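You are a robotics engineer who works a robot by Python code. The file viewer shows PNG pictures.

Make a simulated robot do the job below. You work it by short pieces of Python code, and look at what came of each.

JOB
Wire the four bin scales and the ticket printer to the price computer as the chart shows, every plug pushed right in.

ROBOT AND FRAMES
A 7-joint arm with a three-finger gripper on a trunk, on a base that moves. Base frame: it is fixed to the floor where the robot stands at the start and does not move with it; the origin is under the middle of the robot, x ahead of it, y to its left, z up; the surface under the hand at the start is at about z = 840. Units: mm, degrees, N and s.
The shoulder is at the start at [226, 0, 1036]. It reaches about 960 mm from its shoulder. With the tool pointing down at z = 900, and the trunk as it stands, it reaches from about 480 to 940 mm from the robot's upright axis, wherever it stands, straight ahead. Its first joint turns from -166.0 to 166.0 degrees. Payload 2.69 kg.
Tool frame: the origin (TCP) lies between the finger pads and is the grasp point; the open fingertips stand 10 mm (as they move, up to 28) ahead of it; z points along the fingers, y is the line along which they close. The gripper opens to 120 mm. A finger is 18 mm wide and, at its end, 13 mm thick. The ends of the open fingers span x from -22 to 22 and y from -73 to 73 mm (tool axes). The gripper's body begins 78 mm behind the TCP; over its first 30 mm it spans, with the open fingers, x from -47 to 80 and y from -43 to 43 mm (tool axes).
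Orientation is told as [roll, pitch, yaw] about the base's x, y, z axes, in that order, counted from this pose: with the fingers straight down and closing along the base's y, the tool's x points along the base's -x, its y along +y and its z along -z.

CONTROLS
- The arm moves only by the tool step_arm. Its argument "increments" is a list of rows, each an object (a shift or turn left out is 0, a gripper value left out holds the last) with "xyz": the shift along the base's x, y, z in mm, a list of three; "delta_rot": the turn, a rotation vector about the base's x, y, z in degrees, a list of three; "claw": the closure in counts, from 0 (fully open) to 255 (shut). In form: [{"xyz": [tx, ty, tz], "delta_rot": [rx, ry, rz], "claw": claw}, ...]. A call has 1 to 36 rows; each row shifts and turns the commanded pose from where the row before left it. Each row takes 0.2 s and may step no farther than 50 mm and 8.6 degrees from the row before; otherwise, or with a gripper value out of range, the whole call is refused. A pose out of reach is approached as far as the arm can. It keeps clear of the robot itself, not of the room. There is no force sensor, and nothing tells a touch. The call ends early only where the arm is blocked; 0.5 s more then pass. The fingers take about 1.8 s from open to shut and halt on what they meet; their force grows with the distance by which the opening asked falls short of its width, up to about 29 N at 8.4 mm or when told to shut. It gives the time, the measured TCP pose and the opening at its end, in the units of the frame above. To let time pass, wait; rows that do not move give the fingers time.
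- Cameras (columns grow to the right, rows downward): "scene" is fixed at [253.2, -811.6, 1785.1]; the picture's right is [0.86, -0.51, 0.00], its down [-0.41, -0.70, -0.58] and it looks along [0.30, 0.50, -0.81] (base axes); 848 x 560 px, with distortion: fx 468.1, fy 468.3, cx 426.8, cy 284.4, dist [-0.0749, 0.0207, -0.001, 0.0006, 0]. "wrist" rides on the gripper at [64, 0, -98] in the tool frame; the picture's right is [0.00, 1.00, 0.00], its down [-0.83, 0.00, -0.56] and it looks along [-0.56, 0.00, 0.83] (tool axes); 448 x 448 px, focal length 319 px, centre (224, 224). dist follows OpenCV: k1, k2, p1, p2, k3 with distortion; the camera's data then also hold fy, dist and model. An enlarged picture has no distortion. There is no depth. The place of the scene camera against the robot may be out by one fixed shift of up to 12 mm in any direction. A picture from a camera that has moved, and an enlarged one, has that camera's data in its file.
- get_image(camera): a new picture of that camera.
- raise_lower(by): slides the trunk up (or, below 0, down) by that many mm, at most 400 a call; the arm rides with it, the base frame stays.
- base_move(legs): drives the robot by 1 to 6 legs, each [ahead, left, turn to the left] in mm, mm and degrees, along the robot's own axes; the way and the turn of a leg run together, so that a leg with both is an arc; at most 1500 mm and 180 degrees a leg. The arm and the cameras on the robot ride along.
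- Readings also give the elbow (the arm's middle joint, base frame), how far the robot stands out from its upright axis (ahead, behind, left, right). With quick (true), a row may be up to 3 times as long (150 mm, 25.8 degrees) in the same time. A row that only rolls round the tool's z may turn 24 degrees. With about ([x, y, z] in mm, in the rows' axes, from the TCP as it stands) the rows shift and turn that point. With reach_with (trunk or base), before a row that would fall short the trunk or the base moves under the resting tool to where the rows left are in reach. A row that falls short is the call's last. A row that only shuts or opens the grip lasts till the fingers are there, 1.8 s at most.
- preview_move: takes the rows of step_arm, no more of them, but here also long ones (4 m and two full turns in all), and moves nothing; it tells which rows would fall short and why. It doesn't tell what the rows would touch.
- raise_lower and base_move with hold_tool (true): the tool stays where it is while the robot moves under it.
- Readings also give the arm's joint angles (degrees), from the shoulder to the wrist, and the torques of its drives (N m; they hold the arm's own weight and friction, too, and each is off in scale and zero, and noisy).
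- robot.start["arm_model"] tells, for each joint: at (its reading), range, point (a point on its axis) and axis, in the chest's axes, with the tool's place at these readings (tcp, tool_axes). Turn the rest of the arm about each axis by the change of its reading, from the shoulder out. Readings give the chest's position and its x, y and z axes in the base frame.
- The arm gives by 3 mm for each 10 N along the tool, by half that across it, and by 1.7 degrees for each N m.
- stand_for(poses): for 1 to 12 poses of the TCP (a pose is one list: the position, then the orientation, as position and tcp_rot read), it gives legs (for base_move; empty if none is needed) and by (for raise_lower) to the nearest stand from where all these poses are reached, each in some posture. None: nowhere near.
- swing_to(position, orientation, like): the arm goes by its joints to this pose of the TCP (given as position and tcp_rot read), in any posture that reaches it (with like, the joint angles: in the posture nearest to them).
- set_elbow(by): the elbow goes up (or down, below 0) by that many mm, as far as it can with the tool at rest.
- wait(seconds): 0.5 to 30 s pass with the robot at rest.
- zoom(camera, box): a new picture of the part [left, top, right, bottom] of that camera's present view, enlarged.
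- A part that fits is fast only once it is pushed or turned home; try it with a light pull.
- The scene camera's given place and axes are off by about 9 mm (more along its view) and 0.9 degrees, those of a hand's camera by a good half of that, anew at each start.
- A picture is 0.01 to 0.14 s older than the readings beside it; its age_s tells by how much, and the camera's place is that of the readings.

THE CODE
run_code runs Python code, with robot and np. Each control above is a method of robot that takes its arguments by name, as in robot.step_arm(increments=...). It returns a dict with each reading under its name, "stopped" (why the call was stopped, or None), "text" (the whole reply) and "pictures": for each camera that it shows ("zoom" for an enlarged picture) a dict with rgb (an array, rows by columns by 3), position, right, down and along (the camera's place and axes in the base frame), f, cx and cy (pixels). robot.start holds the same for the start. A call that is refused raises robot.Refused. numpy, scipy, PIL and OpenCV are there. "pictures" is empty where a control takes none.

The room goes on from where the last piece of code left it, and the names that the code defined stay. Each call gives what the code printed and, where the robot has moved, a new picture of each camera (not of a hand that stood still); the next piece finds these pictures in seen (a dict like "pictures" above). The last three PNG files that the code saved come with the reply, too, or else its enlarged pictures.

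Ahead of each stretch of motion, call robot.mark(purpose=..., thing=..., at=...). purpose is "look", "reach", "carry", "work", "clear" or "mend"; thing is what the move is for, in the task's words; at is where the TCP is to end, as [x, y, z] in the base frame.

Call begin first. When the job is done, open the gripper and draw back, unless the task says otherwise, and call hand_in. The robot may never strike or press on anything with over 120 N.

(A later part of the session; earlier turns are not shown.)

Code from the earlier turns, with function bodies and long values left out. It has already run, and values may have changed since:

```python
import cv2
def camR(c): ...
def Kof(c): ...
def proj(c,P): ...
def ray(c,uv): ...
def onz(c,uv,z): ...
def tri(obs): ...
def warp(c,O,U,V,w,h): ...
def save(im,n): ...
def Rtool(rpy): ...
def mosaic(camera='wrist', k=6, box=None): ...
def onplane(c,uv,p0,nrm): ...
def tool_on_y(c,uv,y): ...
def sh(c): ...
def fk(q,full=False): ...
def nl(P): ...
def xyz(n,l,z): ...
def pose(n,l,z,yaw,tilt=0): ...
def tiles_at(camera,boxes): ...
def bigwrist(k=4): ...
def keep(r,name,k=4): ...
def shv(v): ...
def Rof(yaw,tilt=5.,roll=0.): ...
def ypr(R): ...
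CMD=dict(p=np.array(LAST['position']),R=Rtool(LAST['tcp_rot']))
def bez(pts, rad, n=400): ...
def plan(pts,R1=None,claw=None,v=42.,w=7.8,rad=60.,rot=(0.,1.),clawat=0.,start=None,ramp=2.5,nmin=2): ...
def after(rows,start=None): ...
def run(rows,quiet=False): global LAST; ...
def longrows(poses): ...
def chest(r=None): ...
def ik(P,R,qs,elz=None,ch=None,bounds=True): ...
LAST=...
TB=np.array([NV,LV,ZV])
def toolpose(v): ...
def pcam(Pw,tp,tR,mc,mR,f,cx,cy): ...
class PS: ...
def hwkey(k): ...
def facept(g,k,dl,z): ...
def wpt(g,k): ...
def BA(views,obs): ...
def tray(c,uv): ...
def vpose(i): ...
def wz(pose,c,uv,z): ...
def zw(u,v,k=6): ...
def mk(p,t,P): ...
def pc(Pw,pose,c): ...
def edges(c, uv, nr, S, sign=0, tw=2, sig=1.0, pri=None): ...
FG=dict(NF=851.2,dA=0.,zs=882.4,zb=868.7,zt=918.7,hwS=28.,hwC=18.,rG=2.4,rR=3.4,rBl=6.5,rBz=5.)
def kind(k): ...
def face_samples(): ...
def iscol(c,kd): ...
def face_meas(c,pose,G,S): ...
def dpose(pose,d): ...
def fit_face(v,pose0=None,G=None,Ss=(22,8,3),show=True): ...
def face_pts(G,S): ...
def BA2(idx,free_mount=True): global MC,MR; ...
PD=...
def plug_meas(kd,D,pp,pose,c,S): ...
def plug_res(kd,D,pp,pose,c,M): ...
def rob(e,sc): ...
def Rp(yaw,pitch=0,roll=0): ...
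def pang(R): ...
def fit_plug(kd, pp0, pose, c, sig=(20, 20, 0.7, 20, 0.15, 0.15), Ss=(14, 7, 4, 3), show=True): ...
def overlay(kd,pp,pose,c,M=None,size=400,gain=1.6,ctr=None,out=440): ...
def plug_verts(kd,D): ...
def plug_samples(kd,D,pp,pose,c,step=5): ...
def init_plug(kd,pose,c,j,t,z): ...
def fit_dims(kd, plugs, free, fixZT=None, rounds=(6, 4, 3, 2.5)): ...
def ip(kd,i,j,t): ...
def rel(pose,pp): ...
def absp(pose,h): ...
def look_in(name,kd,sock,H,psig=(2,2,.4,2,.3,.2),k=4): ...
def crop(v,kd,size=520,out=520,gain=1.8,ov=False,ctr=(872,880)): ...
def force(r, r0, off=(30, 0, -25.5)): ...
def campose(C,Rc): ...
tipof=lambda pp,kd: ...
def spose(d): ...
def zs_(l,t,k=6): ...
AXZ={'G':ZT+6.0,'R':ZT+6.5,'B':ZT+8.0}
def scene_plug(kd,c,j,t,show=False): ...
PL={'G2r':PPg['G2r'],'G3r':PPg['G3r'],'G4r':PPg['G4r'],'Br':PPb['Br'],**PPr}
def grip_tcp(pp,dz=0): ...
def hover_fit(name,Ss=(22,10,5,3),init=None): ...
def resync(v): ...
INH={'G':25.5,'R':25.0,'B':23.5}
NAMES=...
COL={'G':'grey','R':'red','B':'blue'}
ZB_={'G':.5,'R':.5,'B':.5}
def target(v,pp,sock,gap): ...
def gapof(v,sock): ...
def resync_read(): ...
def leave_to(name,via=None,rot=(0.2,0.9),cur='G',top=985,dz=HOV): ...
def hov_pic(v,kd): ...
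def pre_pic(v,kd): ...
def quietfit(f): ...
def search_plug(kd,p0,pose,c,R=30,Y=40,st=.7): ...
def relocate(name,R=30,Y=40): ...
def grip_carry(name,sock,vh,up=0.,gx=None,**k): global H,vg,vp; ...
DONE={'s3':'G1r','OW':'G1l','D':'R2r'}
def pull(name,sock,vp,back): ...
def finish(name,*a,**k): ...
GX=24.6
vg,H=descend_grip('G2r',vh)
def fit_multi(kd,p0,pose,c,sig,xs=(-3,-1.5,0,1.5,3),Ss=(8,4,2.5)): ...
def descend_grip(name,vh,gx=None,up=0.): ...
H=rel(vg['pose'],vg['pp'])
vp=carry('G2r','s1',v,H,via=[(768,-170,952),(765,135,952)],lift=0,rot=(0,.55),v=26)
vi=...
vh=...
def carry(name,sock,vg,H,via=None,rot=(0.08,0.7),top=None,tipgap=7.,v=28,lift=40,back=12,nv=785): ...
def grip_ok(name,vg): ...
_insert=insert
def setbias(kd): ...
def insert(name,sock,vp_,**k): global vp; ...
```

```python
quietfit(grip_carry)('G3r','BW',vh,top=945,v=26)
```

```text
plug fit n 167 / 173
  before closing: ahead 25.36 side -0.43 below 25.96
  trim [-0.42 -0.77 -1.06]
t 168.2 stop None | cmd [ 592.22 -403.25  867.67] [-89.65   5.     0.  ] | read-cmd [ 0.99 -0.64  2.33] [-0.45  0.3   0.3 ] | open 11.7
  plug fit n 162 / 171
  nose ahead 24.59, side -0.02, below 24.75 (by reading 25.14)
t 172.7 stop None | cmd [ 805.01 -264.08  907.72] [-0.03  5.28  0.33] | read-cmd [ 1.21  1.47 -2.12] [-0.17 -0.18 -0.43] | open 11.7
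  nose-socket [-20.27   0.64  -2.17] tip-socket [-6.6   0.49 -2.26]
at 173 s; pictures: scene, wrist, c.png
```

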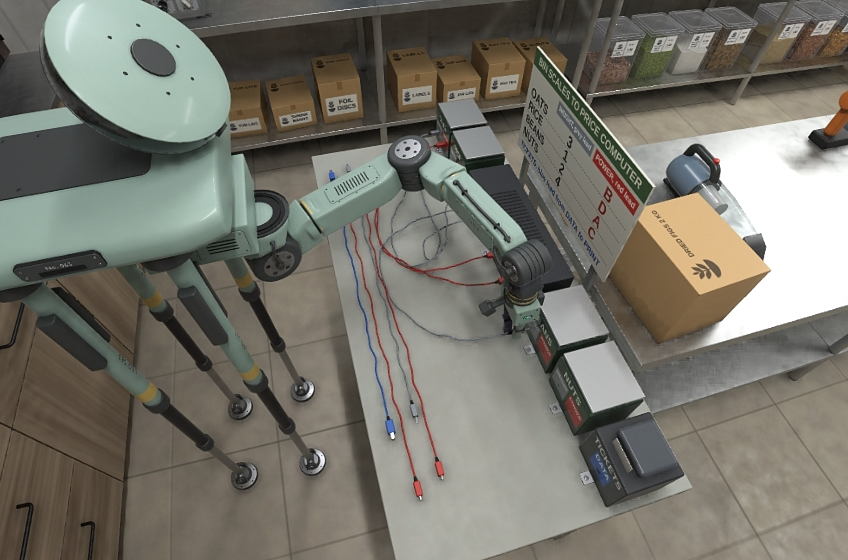

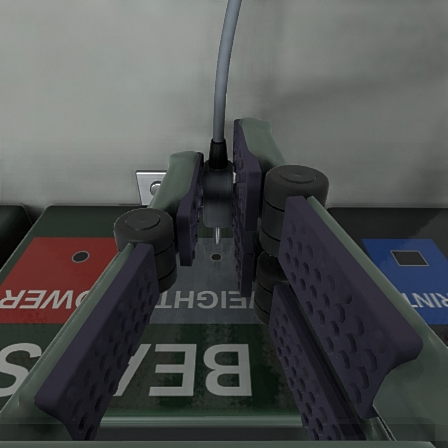

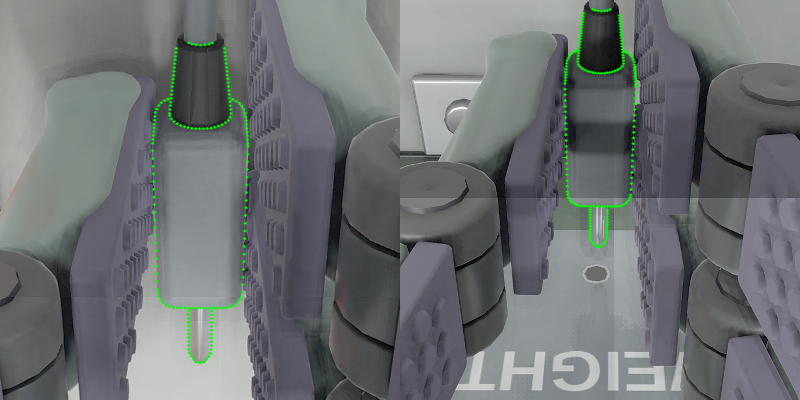

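```python
finish('G3r','BW','R3r',lk=dict(via=[(780,-300,985),(582,-470,965)]))
```

```text
nose-socket [-16.82  -0.58   1.78] tip-socket [-3.15 -0.55  1.81]
  nose-socket [-17.01  -0.66   1.04] tip-socket [-3.35 -0.66  1.02]
  nose-socket [-10.46   0.13   0.27] tip-socket [3.21 0.16 0.25]
ENTER depth 3.4 F [ 3.14  0.68 -1.12]
  nose-socket [-0.36  0.16  0.41] tip-socket [13.3   0.17  0.28]
HOME gap 0.07 F [12.46 -1.45 -1.21]
  nose-socket [-0.42  0.17  0.34] tip-socket [13.25  0.17  0.36]
PULL gap 0.18 F [-4.69  3.3   1.73]
relocate R3r score 16.8 inl 38 / 45 [ 562.61 -512.65  844.55] yaw -91.5 moved [-0.61  0.08 -0.03]
t 182.1 stop None | cmd [ 563.25 -488.06  911.5 ] [-91.48   5.     0.  ] | read-cmd [ 0.58 -0.87  0.1 ] [0.08 0.   0.5 ] | open 25.2
   q [12.5, 100.0, 82.8, 97.1, -98.8, -91.2, -19.2] tq [-0.67, 17.92, -11.57, -1.62, 0.1, 0.33, -0.2] chest z 1033.7
plug: n 133 / 134 rms 0.46 d [ 0.61  0.87  0.41  1.45  0.   -0.  ] -> [ 563.47 -513.28  844.96] [-90.03   0.    -0.  ]
at 182 s; pictures: scene, wrist, c.png
```

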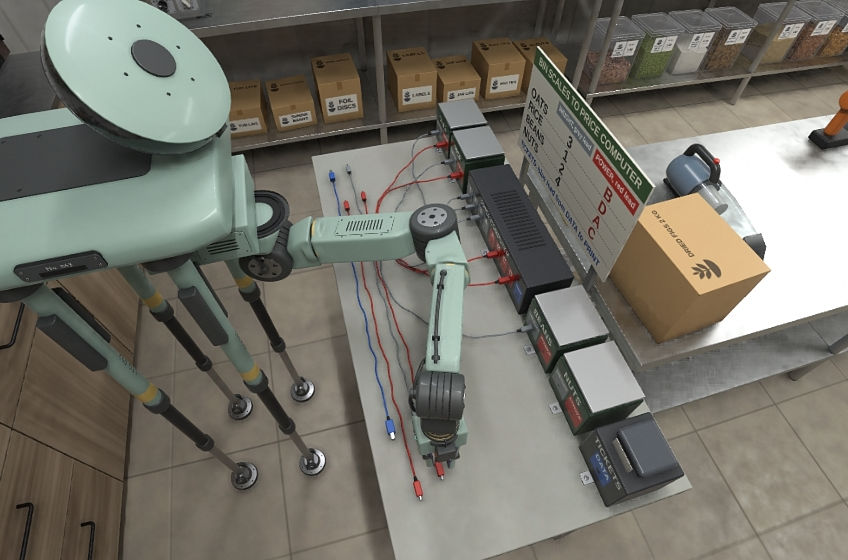

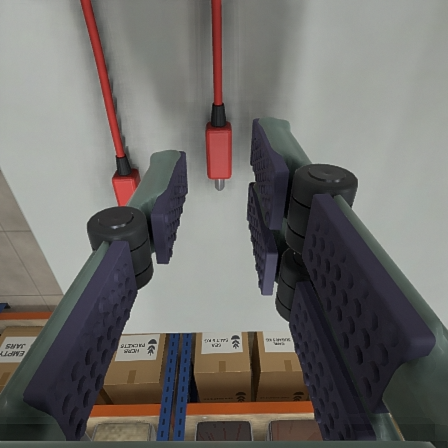

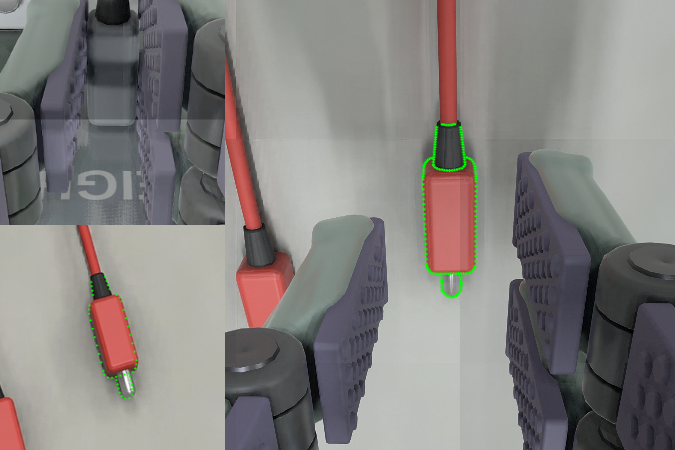

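```python
def insert(name,sock,vp_,**k):
    global vp
    kd=name[0];pl=PD[kd]['pl']
    for lim in (1.3,1.5):
        e=vp_['pp'][0]+pl*vp_['pp'][1][:,0]-facept(FG,sock,0,FG['zs'])-[0,0,ZB_[kd]]
        if np.linalg.norm(e[1:])<lim: break
        resync(vp_);P,R=target(vp_,vp_['pp'],sock,min(pl+3.,pl-e[0]));P=P+.28*xyz(0,e[1],e[2]);mk('work','%s lead plug into the %s'%(COL[kd],NAMES[sock]),target(vp_,vp_['pp'],sock,0)[0])
        run(plan([P],R,v=4,ramp=1),True);vp_=look_in('pre2'+sock,kd,sock,rel(vp_['pose'],vp_['pp']),psig=(2,2,.12,2,.3,.2))
    vp=vp_;return _insert(name,sock,vp_,**k)
quietfit(grip_carry)('R3r','BP',vh,top=945,v=26)
```

```text
plug fit n 167 / 173
  before closing: ahead 24.53 side 0.26 below 25.65
  trim [ 0.26  0.07 -1.15]
t 184.7 stop None | cmd [ 563.74 -488.61  868.11] [-90.03   5.     0.  ] | read-cmd [1.07 0.25 1.59] [-0.27  0.2  -0.1 ] | open 13.3
  plug fit n 154 / 161
  nose ahead 24.54, side -0.33, below 24.29 (by reading 24.89)
t 189.2 stop None | cmd [ 809.49 -327.96  907.27] [ 0.5   5.3  -0.08] | read-cmd [-1.51 -0.46 -1.77] [ 0.    0.1  -0.22] | open 13.3
  nose-socket [-18.14   0.09  -1.87] tip-socket [-8.84 -0.   -1.85]
at 189 s; pictures: scene, wrist, c.png
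```

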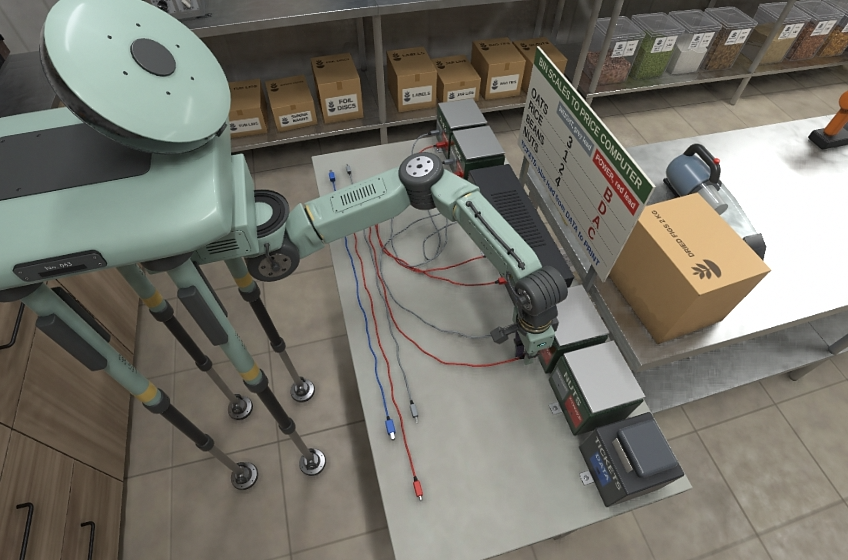

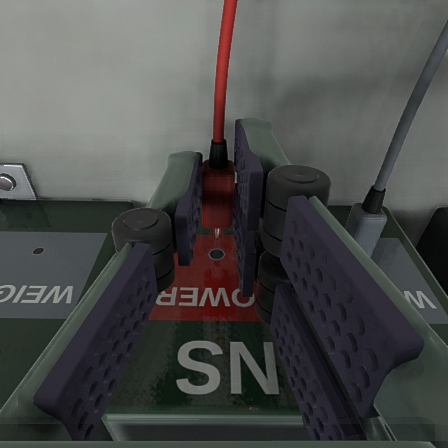

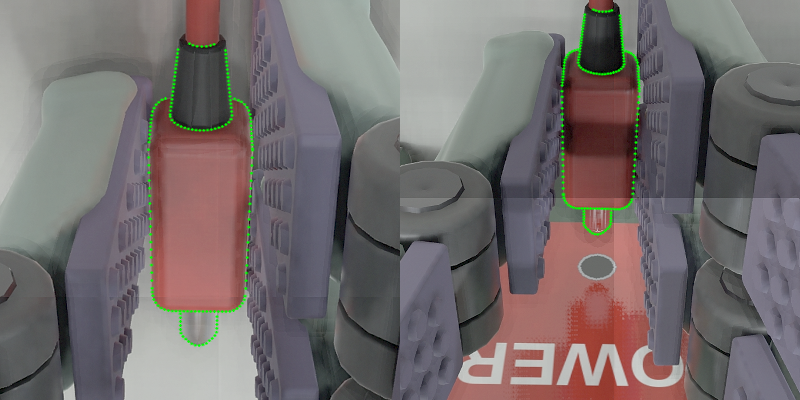

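```python
def hover_fit(name,search=12):
    kd=name[0];v=keep(LAST,'hover'+name);v['pose']=toolpose(v);p0=PL[name];p0=(np.r_[p0[0][:2],AXZ[kd]],p0[1])
    c2=dict(v['cam'],rgb=cv2.resize(v['cam']['rgb'],None,fx=.5,fy=.5,interpolation=cv2.INTER_AREA),f=v['cam']['f']/2,cx=v['cam']['cx']/2,cy=v['cam']['cy']/2)
    sc,p1=search_plug(kd,p0,v['pose'],c2,R=search,Y=max(8,search),st=.5)
    pp,M=fit_plug(kd,p1,v['pose'],v['cam'],sig=(8,8,.5,8,.1,.1),Ss=(12,6,3));v['pp']=pp;print('  hover score %.1f'%sc,'moved',pp[0]-p0[0]);return v
def finish(name,sock,nxt=None,lk={},R=30,search=12,**k):
    global vi,vh
    kd=name[0];setbias(kd);vi=quietfit(insert)(name,sock,vp,pl_=2.2,**k);a=crop(vi,kd,out=300);save(a,'c.png')
    if not(vi['name'].startswith('pull') and gapof(vi,sock)<.4): print('CHECK');return
    DONE[sock]=name
    if nxt:
        imr=a
        if R:
            pp,sc,imr=relocate(nxt,R);save(np.hstack([a,imr]),'c.png')
            if sc<14.5: print('NOT FOUND');return
            PL[nxt]=pp
        if leave_to(nxt,cur=kd,**lk):
            vh=hover_fit(nxt,search);save(np.hstack([np.vstack([cv2.resize(a,(225,225)),cv2.resize(imr,(225,225))]),hov_pic(vh,nxt[0])]),'c.png')
def carry(name,sock,vg,H,via=None,rot=(0.08,0.7),top=None,tipgap=7.,v=28,lift=40,back=12,nv=785):
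    kd=name[0];resync(vg);p=nl(CMD['p']);S=facept(FG,sock,0,FG['zs'])
    Rt_=Rp(0)@H[1].T;P=S-np.array([PD[kd]['pl']+tipgap,0,-1.7])-Rt_@H[0];Ph=P+np.array([PD[kd]['pl']+tipgap,0,-1.3])
    mk('carry','%s lead plug to the %s'%(COL[kd],NAMES[sock]),xyz(*Ph))
    dist=np.linalg.norm((P-p)[:2]);top=top or min(960,912+dist*.16)
    if via is None:
        s=np.sign(P[1]-p[1]);dl=min(70,abs(P[1]-p[1])/3)
        via=[(p[0]+(nv-p[0])*.4,p[1]+s*dl,top),(nv,P[1]-s*dl*.35,top)]
    pts=([(p[0],p[1],p[2]+lift)] if lift else [])+via+[(P[0]-back,P[1],P[2]+1),P]
    rows=plan([xyz(*q) for q in pts],TB.T@Rt_,rot=rot,rad=50,v=v,ramp=3.5)+[dict(xyz=[0,0,0])]
    pv=robot.preview_move(increments=rows)['text']
    if not pv.startswith('every row'): print(pv);return None
    r=run(rows)
    if r['opening']<8: print('GRIP EMPTY');return None
    return look_in('pre'+sock,kd,sock,H,psig=(2,2,.12,2,.3,.2))
finish('R3r','BP','R3l',lk=dict(via=[(780,-280,1000),(575,250,990)]),R=None,search=25)
```

```text
nose-socket [-12.31  -0.42  -0.84] tip-socket [-3.01 -0.42 -0.92]
  nose-socket [-6.39 -0.07  0.41] tip-socket [ 2.91 -0.06  0.39]
ENTER depth 3.2 F [ 6.17 -1.57 -0.18]
  nose-socket [-0.19 -0.05  0.43] tip-socket [ 9.11 -0.02  0.38]
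HOME gap -0.12 F [13.51 -2.17 -0.54]
  nose-socket [-0.21 -0.05  0.37] tip-socket [ 9.09 -0.02  0.45]
PULL gap -0.05 F [-5.95  2.61  1.79]
t 198.4 stop None | cmd [565.1  283.84 911.5 ] [89.88  5.    0.  ] | read-cmd [ 3.32  1.44 -1.2 ] [-0.38 -0.1   0.4 ] | open 25.1
   q [-112.0, 99.0, 76.3, 126.2, -100.8, -97.0, -105.0] tq [-1.0, 14.16, -10.48, -1.88, 0.2, 0.13, -0.17] chest z 1037.1
plug: n 146 / 146 rms 0.51 d [ 0.36  0.39 -0.11  1.58 -0.    0.03] -> [566.01 308.78 844.44] [86.46 -0.    0.03]
  hover score 16.2 moved [ 0.86  0.34 -0.11]
at 198 s; pictures: scene, wrist, c.png
```

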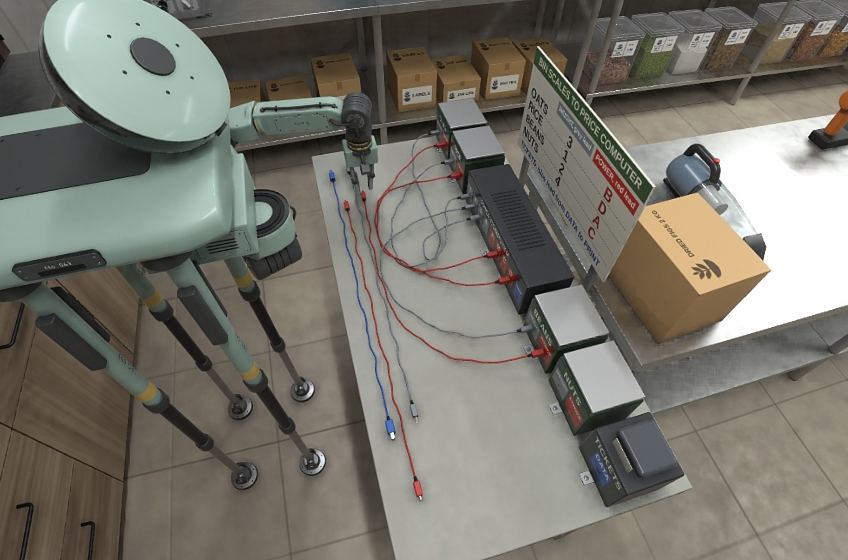

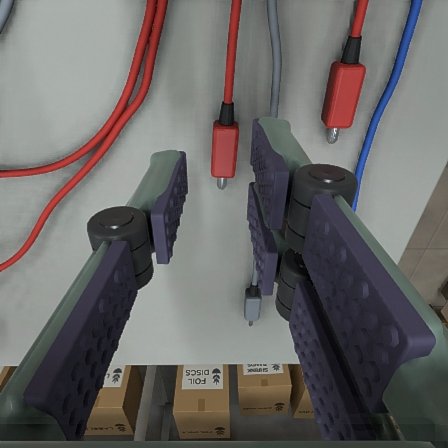

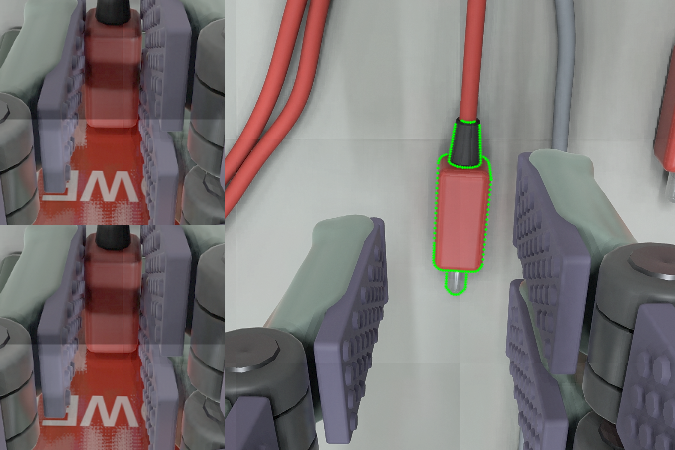

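```python
def descend_grip(name,vh,gx=None,up=0.,claw=None):
    kd=name[0];resync(vh);pp=vh['pp'];yaw=pang(pp[1])[0];d=np.array([np.cos(np.radians(yaw)),np.sin(np.radians(yaw)),0]);gx=gx or GX
    P=pp[0]-gx*d;P[2]=(pp[0][2]+AXZ[kd])/2+INH[kd]+up-.3
    r=run(plan([xyz(P[0],P[1],P[2]+20),xyz(*P)],Rof(yaw),v=16,rad=15,rot=(0,.5),claw=claw)+[dict(xyz=[0,0,0])],True)
    c=zw(218,192,4);pose=toolpose(dict(p=np.array(r['position']),R=Rtool(r['tcp_rot']),cam=c))
    q=fit_multi(kd,(pose[0]+gx*d-np.array([0,0,INH[kd]+up]),Rp(yaw)),pose,c,sig=(3,3,.7,3,.1,.1),Ss=(14,6,3));e=q[0]-pose[0]
    below=.6*-e[2]+.4*(pose[0][2]-AXZ[kd]);ahead=e@d+.71*(below+e[2]);err=(ahead-gx)*d+(e-(e@d)*d)*[1,1,0]+np.array([0,0,INH[kd]+up-below])
    print('  before closing: ahead %.2f side %.2f below %.2f'%(ahead,np.cross(d,e)[2],below))
    rows=[dict(xyz=[float(x) for x in xyz(*err)]),dict(xyz=[0,0,0])] if (abs(ahead-gx)>.45 or abs(err[2])>1.0 or np.linalg.norm(err)>1.6) and np.linalg.norm(err)<5 else []
    if rows: print('  trim',err)
    r=run(rows+[dict(claw=255)]);v=keep(r,'grip'+name);v['pose']=toolpose(v);v['up']=up
    p0=(v['pose'][0]+gx*d-np.array([0,0,INH[kd]+up]),Rp(yaw))
    v['pp']=fit_multi(kd,p0,v['pose'],v['cam'],sig=(3,3,.7,3,.1,.1));e=v['pp'][0]-v['pose'][0]
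    print('  nose ahead %.2f, side %.2f, below %.2f (by reading %.2f)'%(e@d,np.cross(d,e)[2],-e[2],v['pose'][0][2]-AXZ[kd]));return v,rel(v['pose'],v['pp'])
def grip_carry(name,sock,vh,up=0.,gx=None,claw=None,**k):
    global vg,H,vp
    kd=name[0];vg,H=descend_grip(name,vh,up=up,gx=gx,claw=claw);a=crop(vg,kd,ov=True,out=400,ctr=(872,770));save(a,'c.png')
    if grip_ok(name,vg):
        vp=carry(name,sock,vg,H,**k)
        if vp: save(np.hstack([a,crop(vp,kd,ov=True,size=700,out=400,ctr=(872,900))]),'c.png')
quietfit(grip_carry)('R3l','A',vh,claw=213,top=962,rot=(.1,.75),v=26)
```

```text
plug fit n 48 / 56
  before closing: ahead 24.18 side 0.24 below 26.62
  trim [-0.26 -0.41 -2.12]
t 201.4 stop None | cmd [564.23 283.82 866.58] [86.46  5.    0.  ] | read-cmd [-0.55 -0.2   4.62] [ 0.34  0.3  -0.3 ] | open 13.4
  plug fit n 144 / 160
  nose ahead 25.02, side 0.02, below 24.88 (by reading 26.23)
t 206.1 stop None | cmd [808.71   4.25 909.56] [-0.05  5.25 -0.28] | read-cmd [-0.79 -0.61 -2.56] [-0.35 -0.15  0.18] | open 13.4
  nose-socket [-17.69   1.09  -1.77] tip-socket [-8.39  1.05 -1.78]
at 206 s; pictures: scene, wrist, c.png
```

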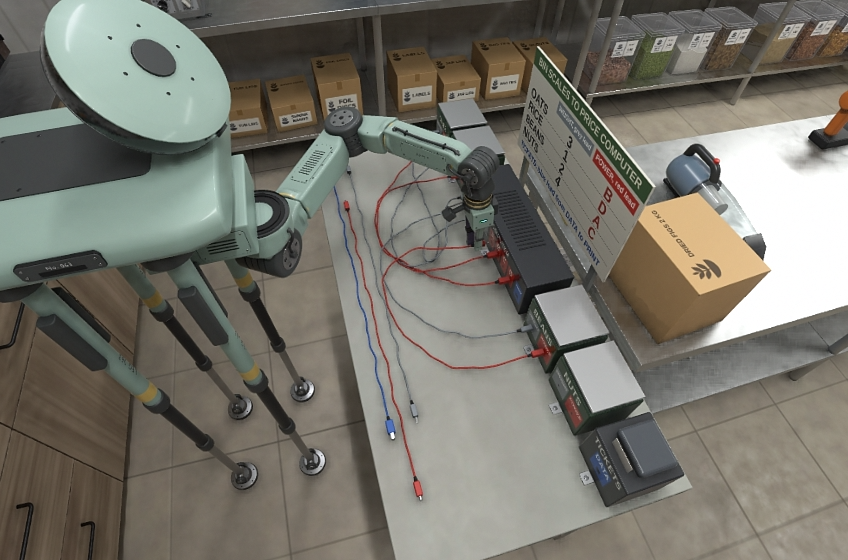

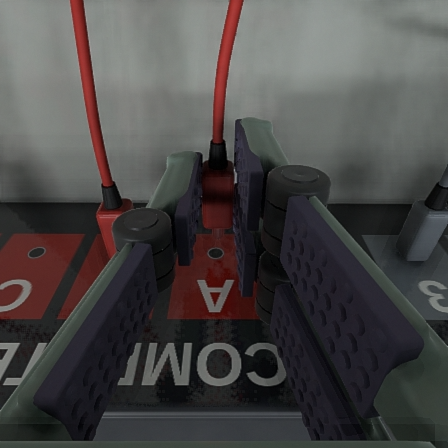

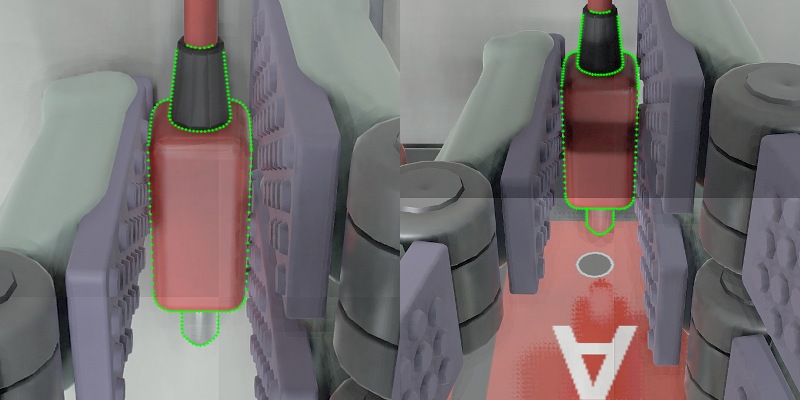

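```python
INH.update(G=25.9,R=25.5,B=24.3)
finish('R3l','A','G4l',lk=dict(via=[(785,45,1000),(556,380,985)]),R=None,search=25)
```

```text
nose-socket [-11.54  -0.55  -0.54] tip-socket [-2.24 -0.58 -0.55]
  nose-socket [-7.44  0.02  0.9 ] tip-socket [ 1.86 -0.03  0.86]
ENTER depth 2.5 F [ 5.34 -2.01 -0.27]
  nose-socket [-0.65  0.12  0.95] tip-socket [8.65 0.13 0.81]
HOME gap -0.02 F [15.23 -1.57  0.17]
  nose-socket [-0.65  0.07  0.89] tip-socket [8.65 0.09 0.89]
PULL gap 0.01 F [-1.78 -1.16  0.79]
t 215.0 stop None | cmd [542.81 413.61 911.5 ] [90.17  5.    0.  ] | read-cmd [-2.9   0.04 -2.9 ] [ 0.03 -0.4   0.  ] | open 25.1
   q [-116.8, 98.9, 80.5, 109.4, -97.0, -95.3, -83.6] tq [-0.58, 16.67, -11.54, -1.3, 0.24, 0.22, -0.24] chest z 1038.2
plug: n 136 / 141 rms 0.45 d [ 0.51  0.6   0.02  0.74 -0.03 -0.  ] -> [542.88 436.73 844.07] [89.91 -0.03 -0.  ]
  hover score 15.5 moved [ 0.15 -1.48  0.02]
at 215 s; pictures: scene, wrist, c.png
```

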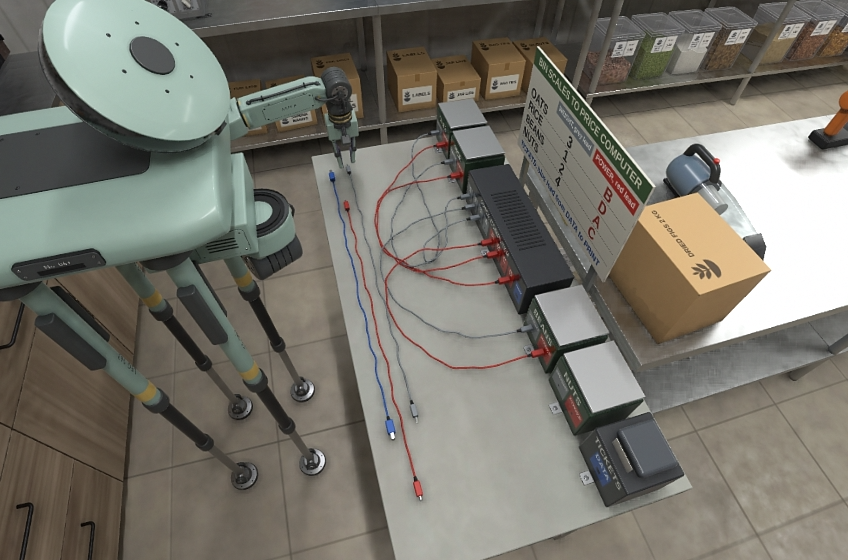

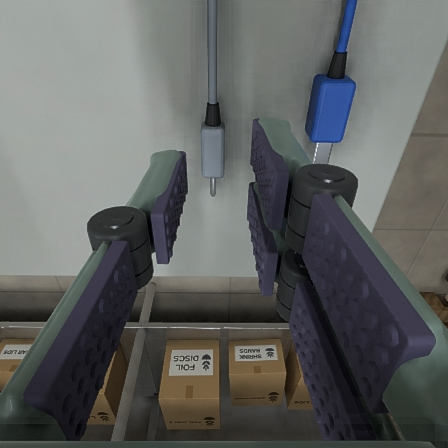

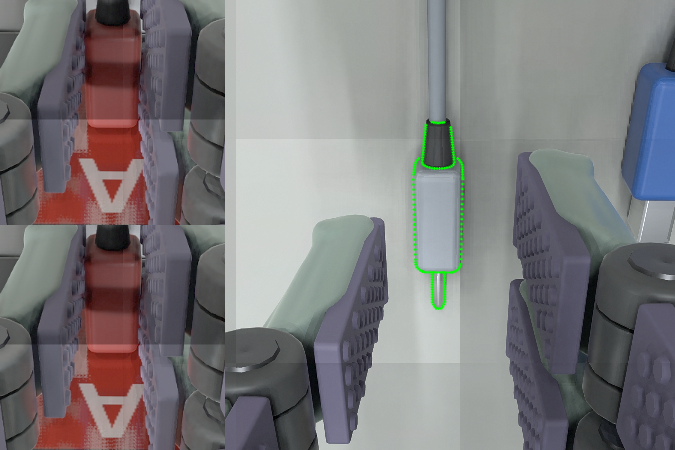

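```python
quietfit(grip_carry)('G4l','s4',vh,top=965,rot=(.1,.75),v=26)
```

```text
plug fit n 73 / 95
  before closing: ahead 22.98 side -0.06 below 26.87
  trim [ 0.06 -1.62 -0.97]
t 217.5 stop None | cmd [542.9  410.51 868.7 ] [89.91  5.    0.  ] | read-cmd [2.86 0.53 2.6 ] [-0.31  0.3   0.4 ] | open 12.2
  plug fit n 156 / 174
  nose ahead 24.82, side 0.01, below 26.23 (by reading 27.08)
t 222.7 stop None | cmd [804.48  54.03 910.9 ] [0.14 5.29 0.36] | read-cmd [ 0.48 -1.65 -0.9 ] [-0.04  0.21 -0.26] | open 12.2
  nose-socket [-20.45  -0.54   0.81] tip-socket [-6.78 -0.49  0.83]
at 223 s; pictures: scene, wrist, c.png
```

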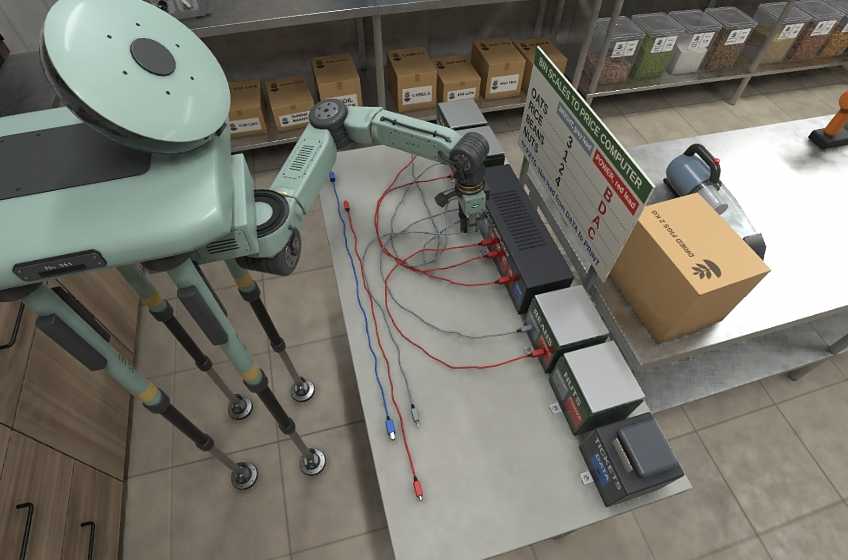

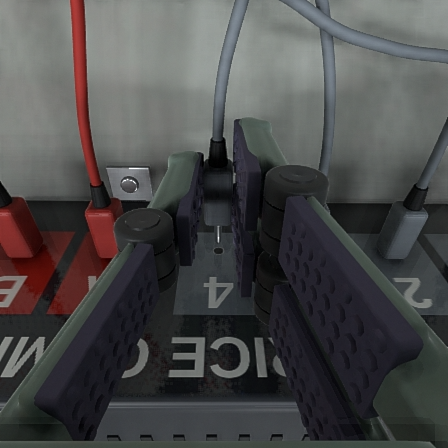

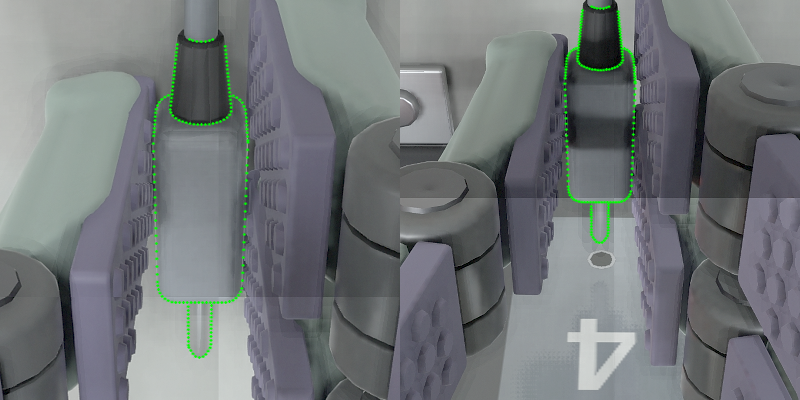

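```python
finish('G4l','s4','G4r',lk=dict(via=[(785,15,1005),(560,-305,985)]))
```

```text
nose-socket [-11.78   0.02   0.41] tip-socket [ 1.88 -0.05  0.28]
ENTER depth 2.2 F [1.68 0.82 0.17]
  nose-socket [-0.8   0.06  0.54] tip-socket [12.87 -0.05  0.29]
HOME gap 0.42 F [11.72  0.66  0.04]
NOT HOME
CHECK
at 225 s; pictures: scene, wrist, c.png
```

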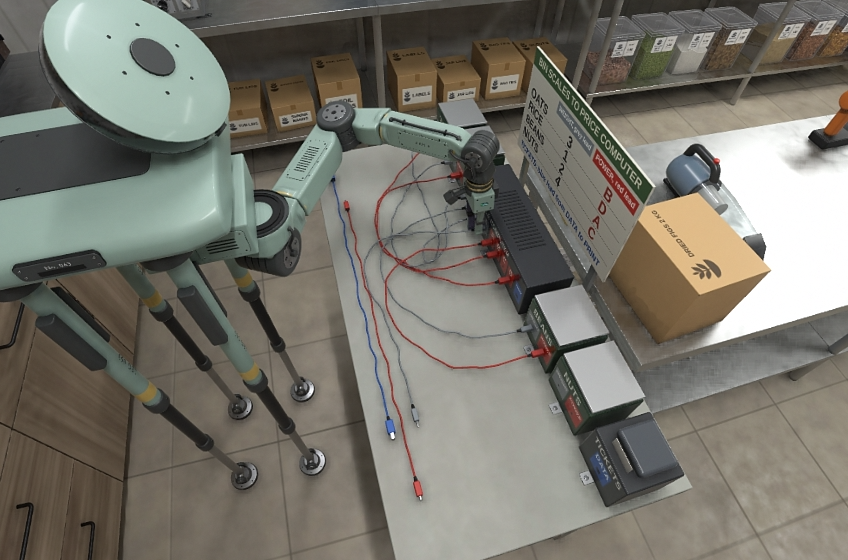

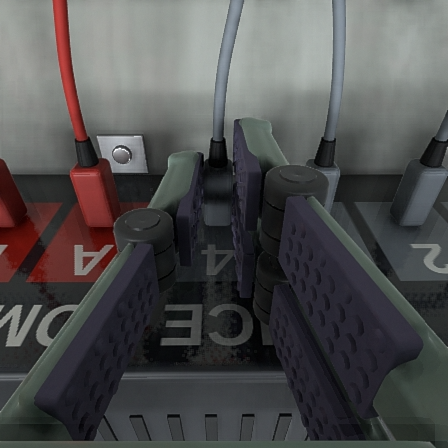

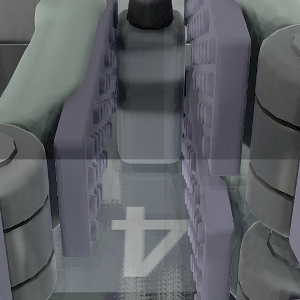

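```python
def press_more(name,sock,d=1.8):
    kd=name[0];r=run(plan([CMD['p']+xyz(d,0,0)],v=4,ramp=1),True);vb=quietfit(look_in)('home'+sock,kd,sock,rel(vp['pose'],vp['pp']),psig=(2,2,.12,2,.3,.2));print('gap %.2f'%gapof(vb,sock),force(r,vp['r']),vb['pose'][0]);return vb
def go_on(name,sock,nxt,lk,R=30,search=12):
    global vh
    DONE[sock]=name;imr=np.zeros((9,9,3),np.uint8)
    if R:
        pp,sc,imr=relocate(nxt,R);save(imr,'c.png')
        if sc<14.5: print('NOT FOUND');return
        PL[nxt]=pp
    if leave_to(nxt,cur=name[0],**lk):
        vh=hover_fit(nxt,search);save(np.hstack([cv2.resize(imr,(450,450)),hov_pic(vh,nxt[0])]) if R else hov_pic(vh,nxt[0]),'c.png')
vb=press_more('G4l','s4');save(crop(vb,'G',out=200),'c.png')
if gapof(vb,'s4')<.25:
    vi=quietfit(pull)('G4l','s4',vp,8.3)
    if gapof(vi,'s4')<.3: go_on('G4l','s4','G4r',dict(via=[(785,15,1005),(560,-305,985)]))
```

```text
nose-socket [-0.38 -0.06  0.44] tip-socket [13.29 -0.17  0.14]
gap 0.07 [15.61  0.64 -0.6 ] [825.39  54.28 909.97]
  nose-socket [-0.5   0.05  0.45] tip-socket [13.16 -0.05  0.39]
PULL gap 0.18 F [-4.85 -0.29  0.81]
relocate G4r score 16.5 inl 30 / 34 [ 544.3  -393.83  844.05] yaw -91.2 moved [ -0.67 -10.54  -0.23]
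t 231.4 stop None | cmd [ 544.81 -369.24  911.5 ] [-91.2   5.    0. ] | read-cmd [ 1.83  0.17 -1.  ] [ 0.2 -0.1 -0.1] | open 25.4
   q [-6.3, 104.3, 80.7, 119.8, -105.1, -86.2, -23.8] tq [-1.37, 14.09, -10.84, -2.24, 0.02, 0.19, -0.12] chest z 1036.4
plug: n 140 / 143 rms 0.38 d [-0.32  0.3   0.13  0.85 -0.01 -0.01] -> [ 545.1  -394.02  844.18] [-90.35  -0.01  -0.01]
  hover score 15.7 moved [ 0.8  -0.18  0.13]
at 231 s; pictures: scene, wrist, c.png
```

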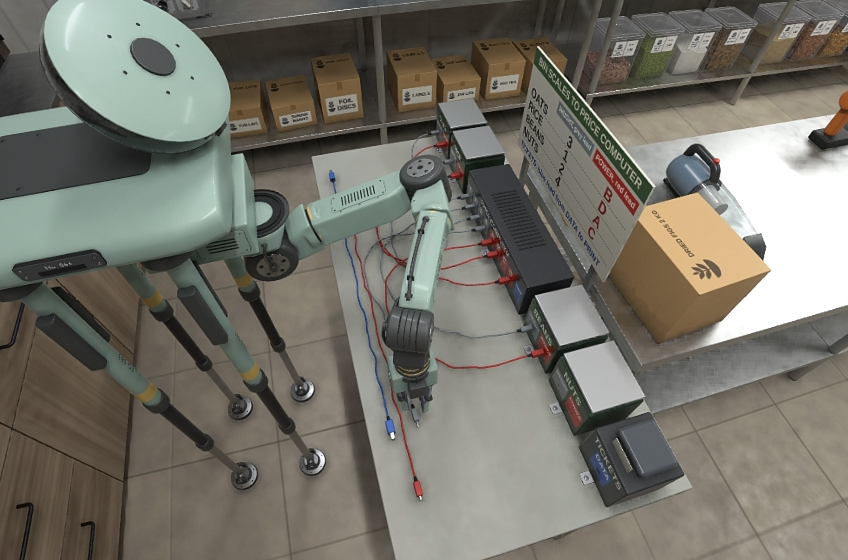

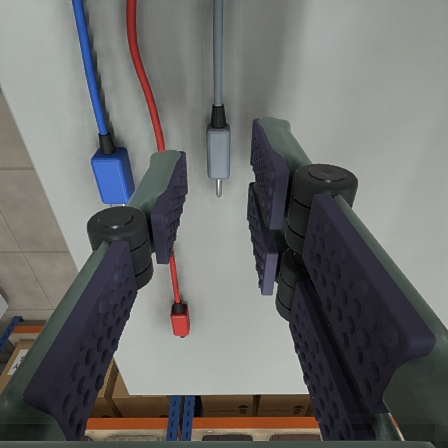

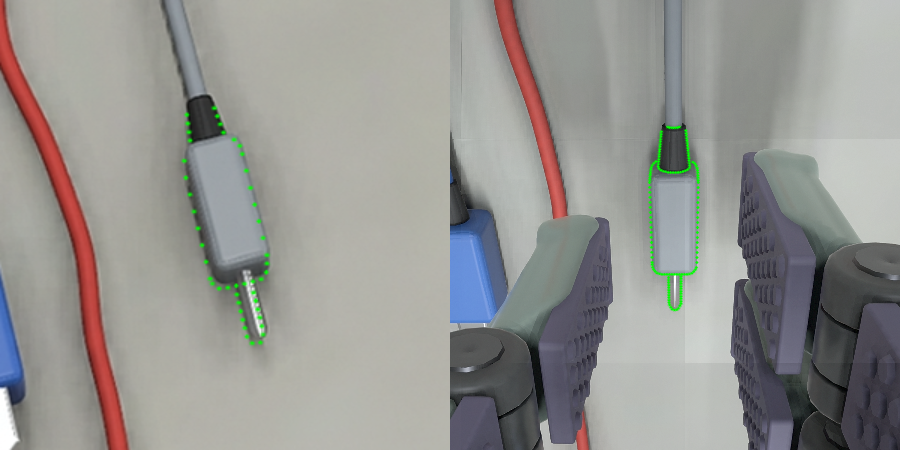

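```python
quietfit(grip_carry)('G4r','NW',vh,top=945,v=24)
```

```text
plug fit n 167 / 170
  before closing: ahead 23.67 side 0.57 below 26.41
  trim [ 0.58  0.93 -0.51]
t 234.0 stop None | cmd [ 545.83 -368.49  869.21] [-90.35   5.    -0.  ] | read-cmd [ 0.97 -1.57  1.29] [-0.15 -0.1   0.  ] | open 12.4
  plug fit n 161 / 167
  nose ahead 24.41, side -0.07, below 26.03 (by reading 27.24)
t 238.5 stop None | cmd [ 805.33 -410.86  910.7 ] [-0.16  4.9  -0.08] | read-cmd [-1.22  0.68 -0.4 ] [-0.34  0.2   0.18] | open 12.0
  nose-socket [-22.06   0.51   1.36] tip-socket [-8.39  0.35  1.37]
at 239 s; pictures: scene, wrist, c.png
```

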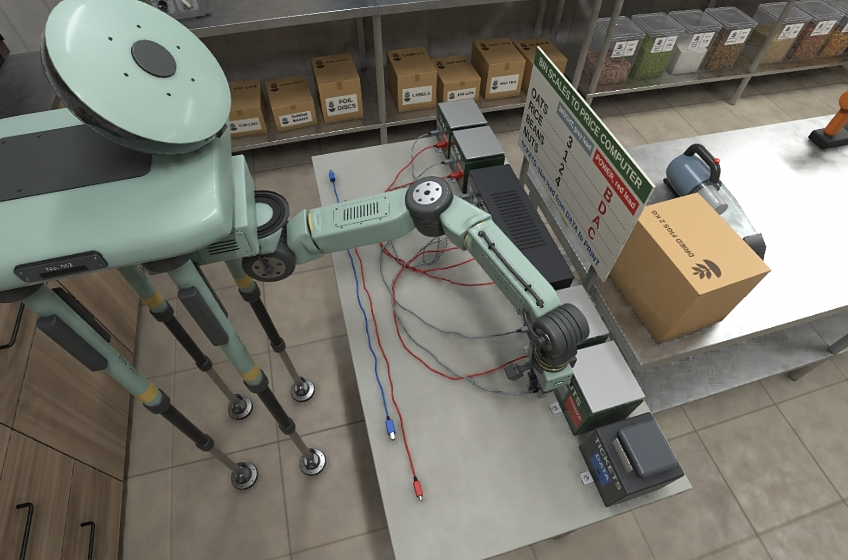

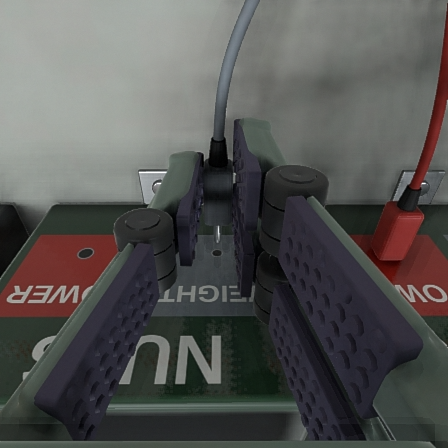

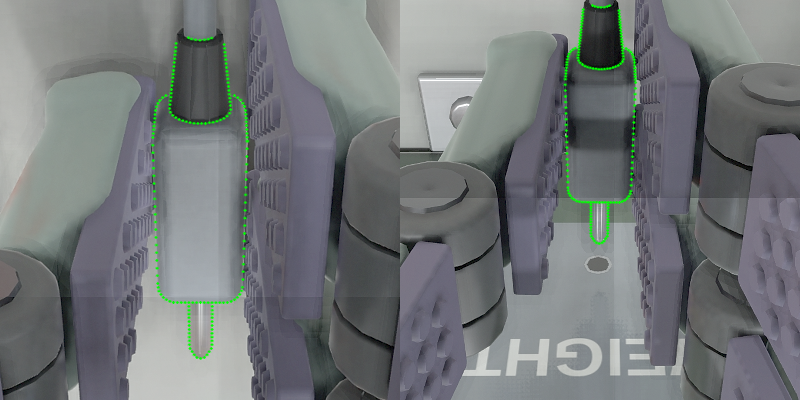

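```python
finish('G4r','NW','R4l',lk=dict(via=[(780,-360,1005),(525,220,995)]),R=None,search=25,press=5.7)
```

```text
nose-socket [-10.53   0.12   0.3 ] tip-socket [3.14 0.04 0.18]
ENTER depth 3.4 F [3.08 0.51 0.9 ]
  nose-socket [-0.28  0.24  0.36] tip-socket [13.39  0.22  0.22]
HOME gap 0.02 F [12.73 -2.03 -1.68]
  nose-socket [-0.29  0.17  0.26] tip-socket [13.38  0.23  0.3 ]
PULL gap 0.11 F [-5.86  2.68  1.01]
t 248.1 stop None | cmd [510.98 258.19 911.5 ] [90.14  5.   -0.  ] | read-cmd [0.7  0.63 0.2 ] [-0.04  0.2   0.2 ] | open 25.0
   q [-119.3, 91.7, 69.3, 136.1, -101.4, -104.6, -107.9] tq [-0.6, 13.4, -8.82, -2.2, 0.04, -0.02, -0.18] chest z 1033.1
plug: n 143 / 143 rms 0.59 d [-0.49  0.23  1.37  1.06  0.04  0.  ] -> [511.42 281.8  845.92] [90.2   0.04  0.  ]
  hover score 17.1 moved [ 0.51 -0.99  1.37]
at 248 s; pictures: scene, wrist, c.png
```

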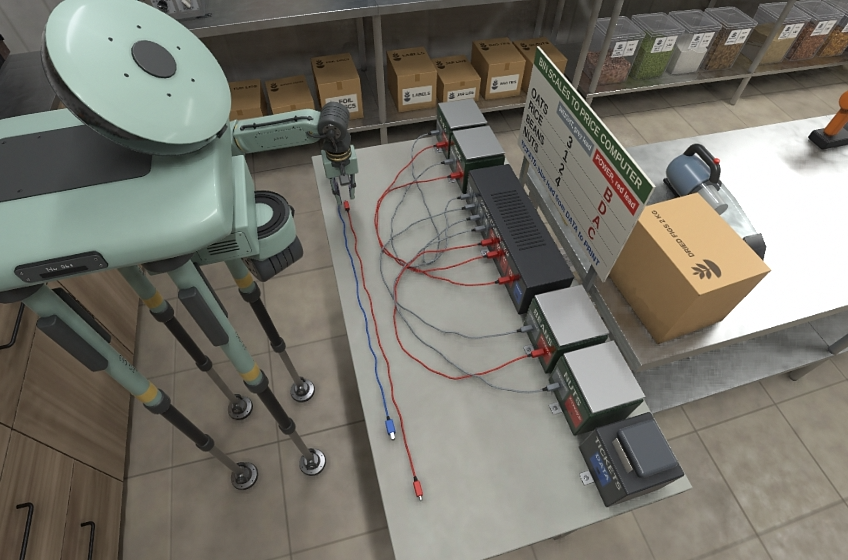

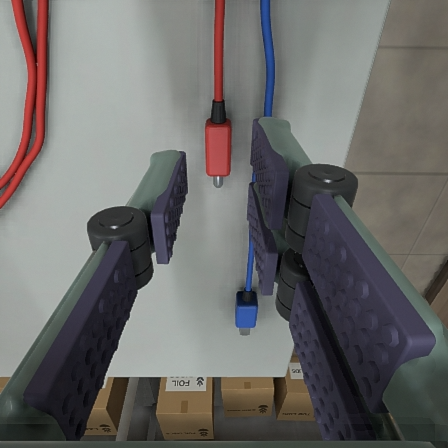

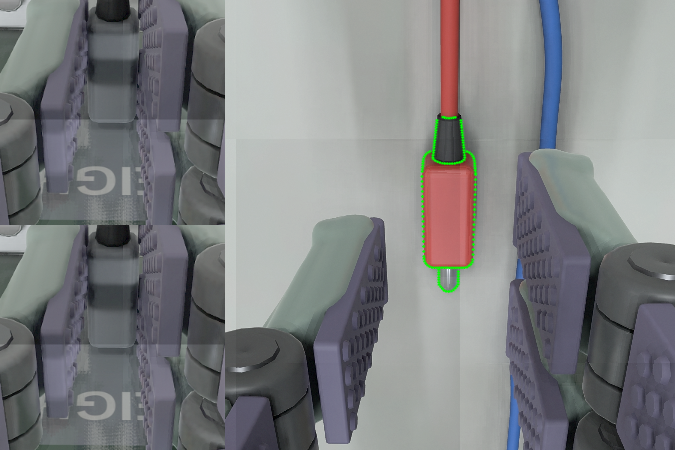

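```python
quietfit(grip_carry)('R4l','C',vh,claw=213,up=.3,top=968,rot=(.1,.75),v=26)
```

```text
plug fit n 162 / 171
  before closing: ahead 24.26 side 0.33 below 26.08
t 250.3 stop None | cmd [511.51 257.2  870.74] [90.2  5.   0. ] | read-cmd [ 0.23  0.19 -0.44] [-0.1  0.2  0.2] | open 13.4
  plug fit n 142 / 160
  nose ahead 24.04, side -0.13, below 25.41 (by reading 25.97)
t 255.7 stop None | cmd [809.77 -79.98 910.09] [0.29 5.16 0.13] | read-cmd [ 1.37  2.78 -0.59] [ 0.01 -0.06 -0.13] | open 13.4
  nose-socket [-15.36   1.86   0.46] tip-socket [-6.06  1.87  0.46]
at 256 s; pictures: scene, wrist, c.png
```

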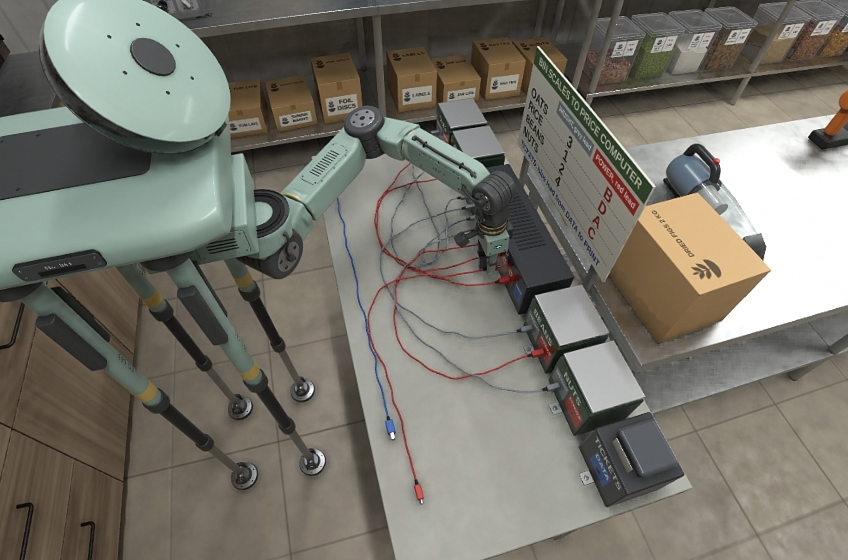

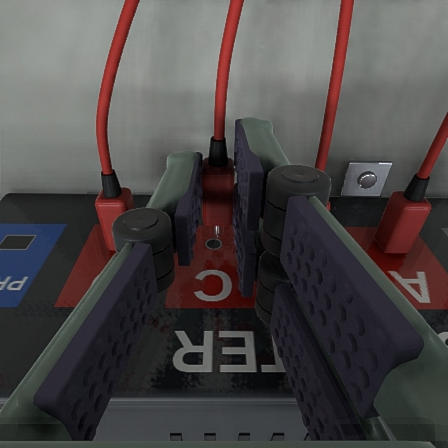

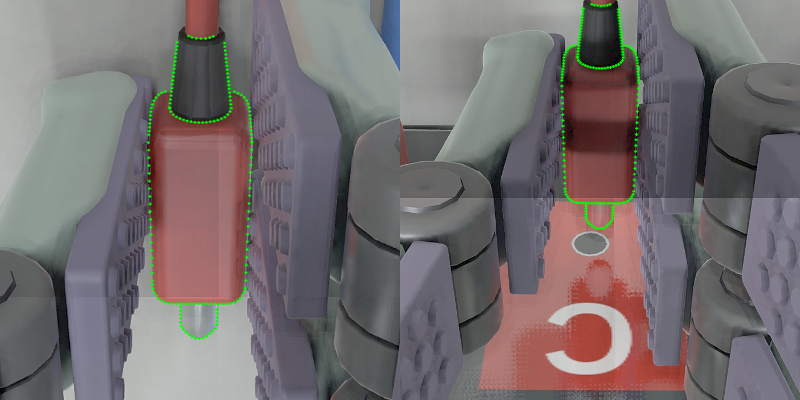

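```python
finish('R4l','C','R4r',lk=dict(via=[(785,-120,1000),(530,-460,980)]))
```

```text
nose-socket [-12.37   0.57   0.38] tip-socket [-3.07  0.6   0.38]
  nose-socket [-7.36 -0.18  0.59] tip-socket [ 1.94 -0.21  0.54]
ENTER depth 2.4 F [ 4.97 -2.67  1.59]
  nose-socket [-0.56 -0.04  0.67] tip-socket [ 8.74 -0.07  0.55]
HOME gap 0.08 F [12.78 -3.4   0.95]
  nose-socket [-0.58 -0.09  0.63] tip-socket [ 8.72 -0.09  0.66]
PULL gap 0.14 F [-5.66 -2.2   1.7 ]
relocate R4r score 17.0 inl 29 / 33 [ 513.07 -542.89  844.55] yaw -89.5 moved [ 0.57 -4.49 -0.03]
t 264.3 stop None | cmd [ 512.88 -518.29  911.5 ] [-89.55   5.     0.  ] | read-cmd [1.99 0.81 0.6 ] [-0.05  0.2   0.  ] | open 25.0
   q [19.1, 102.4, 85.0, 95.6, -100.5, -89.0, -26.0] tq [-1.56, 18.19, -11.69, -1.41, 0.1, 0.31, -0.2] chest z 1034.6
plug: n 131 / 131 rms 0.47 d [-0.17  0.22  0.19 -0.17  0.01 -0.01] -> [ 512.29 -544.72  844.74] [-89.71   0.01  -0.01]
  hover score 17.5 moved [-0.78 -1.83  0.19]
at 264 s; pictures: scene, wrist, c.png
```

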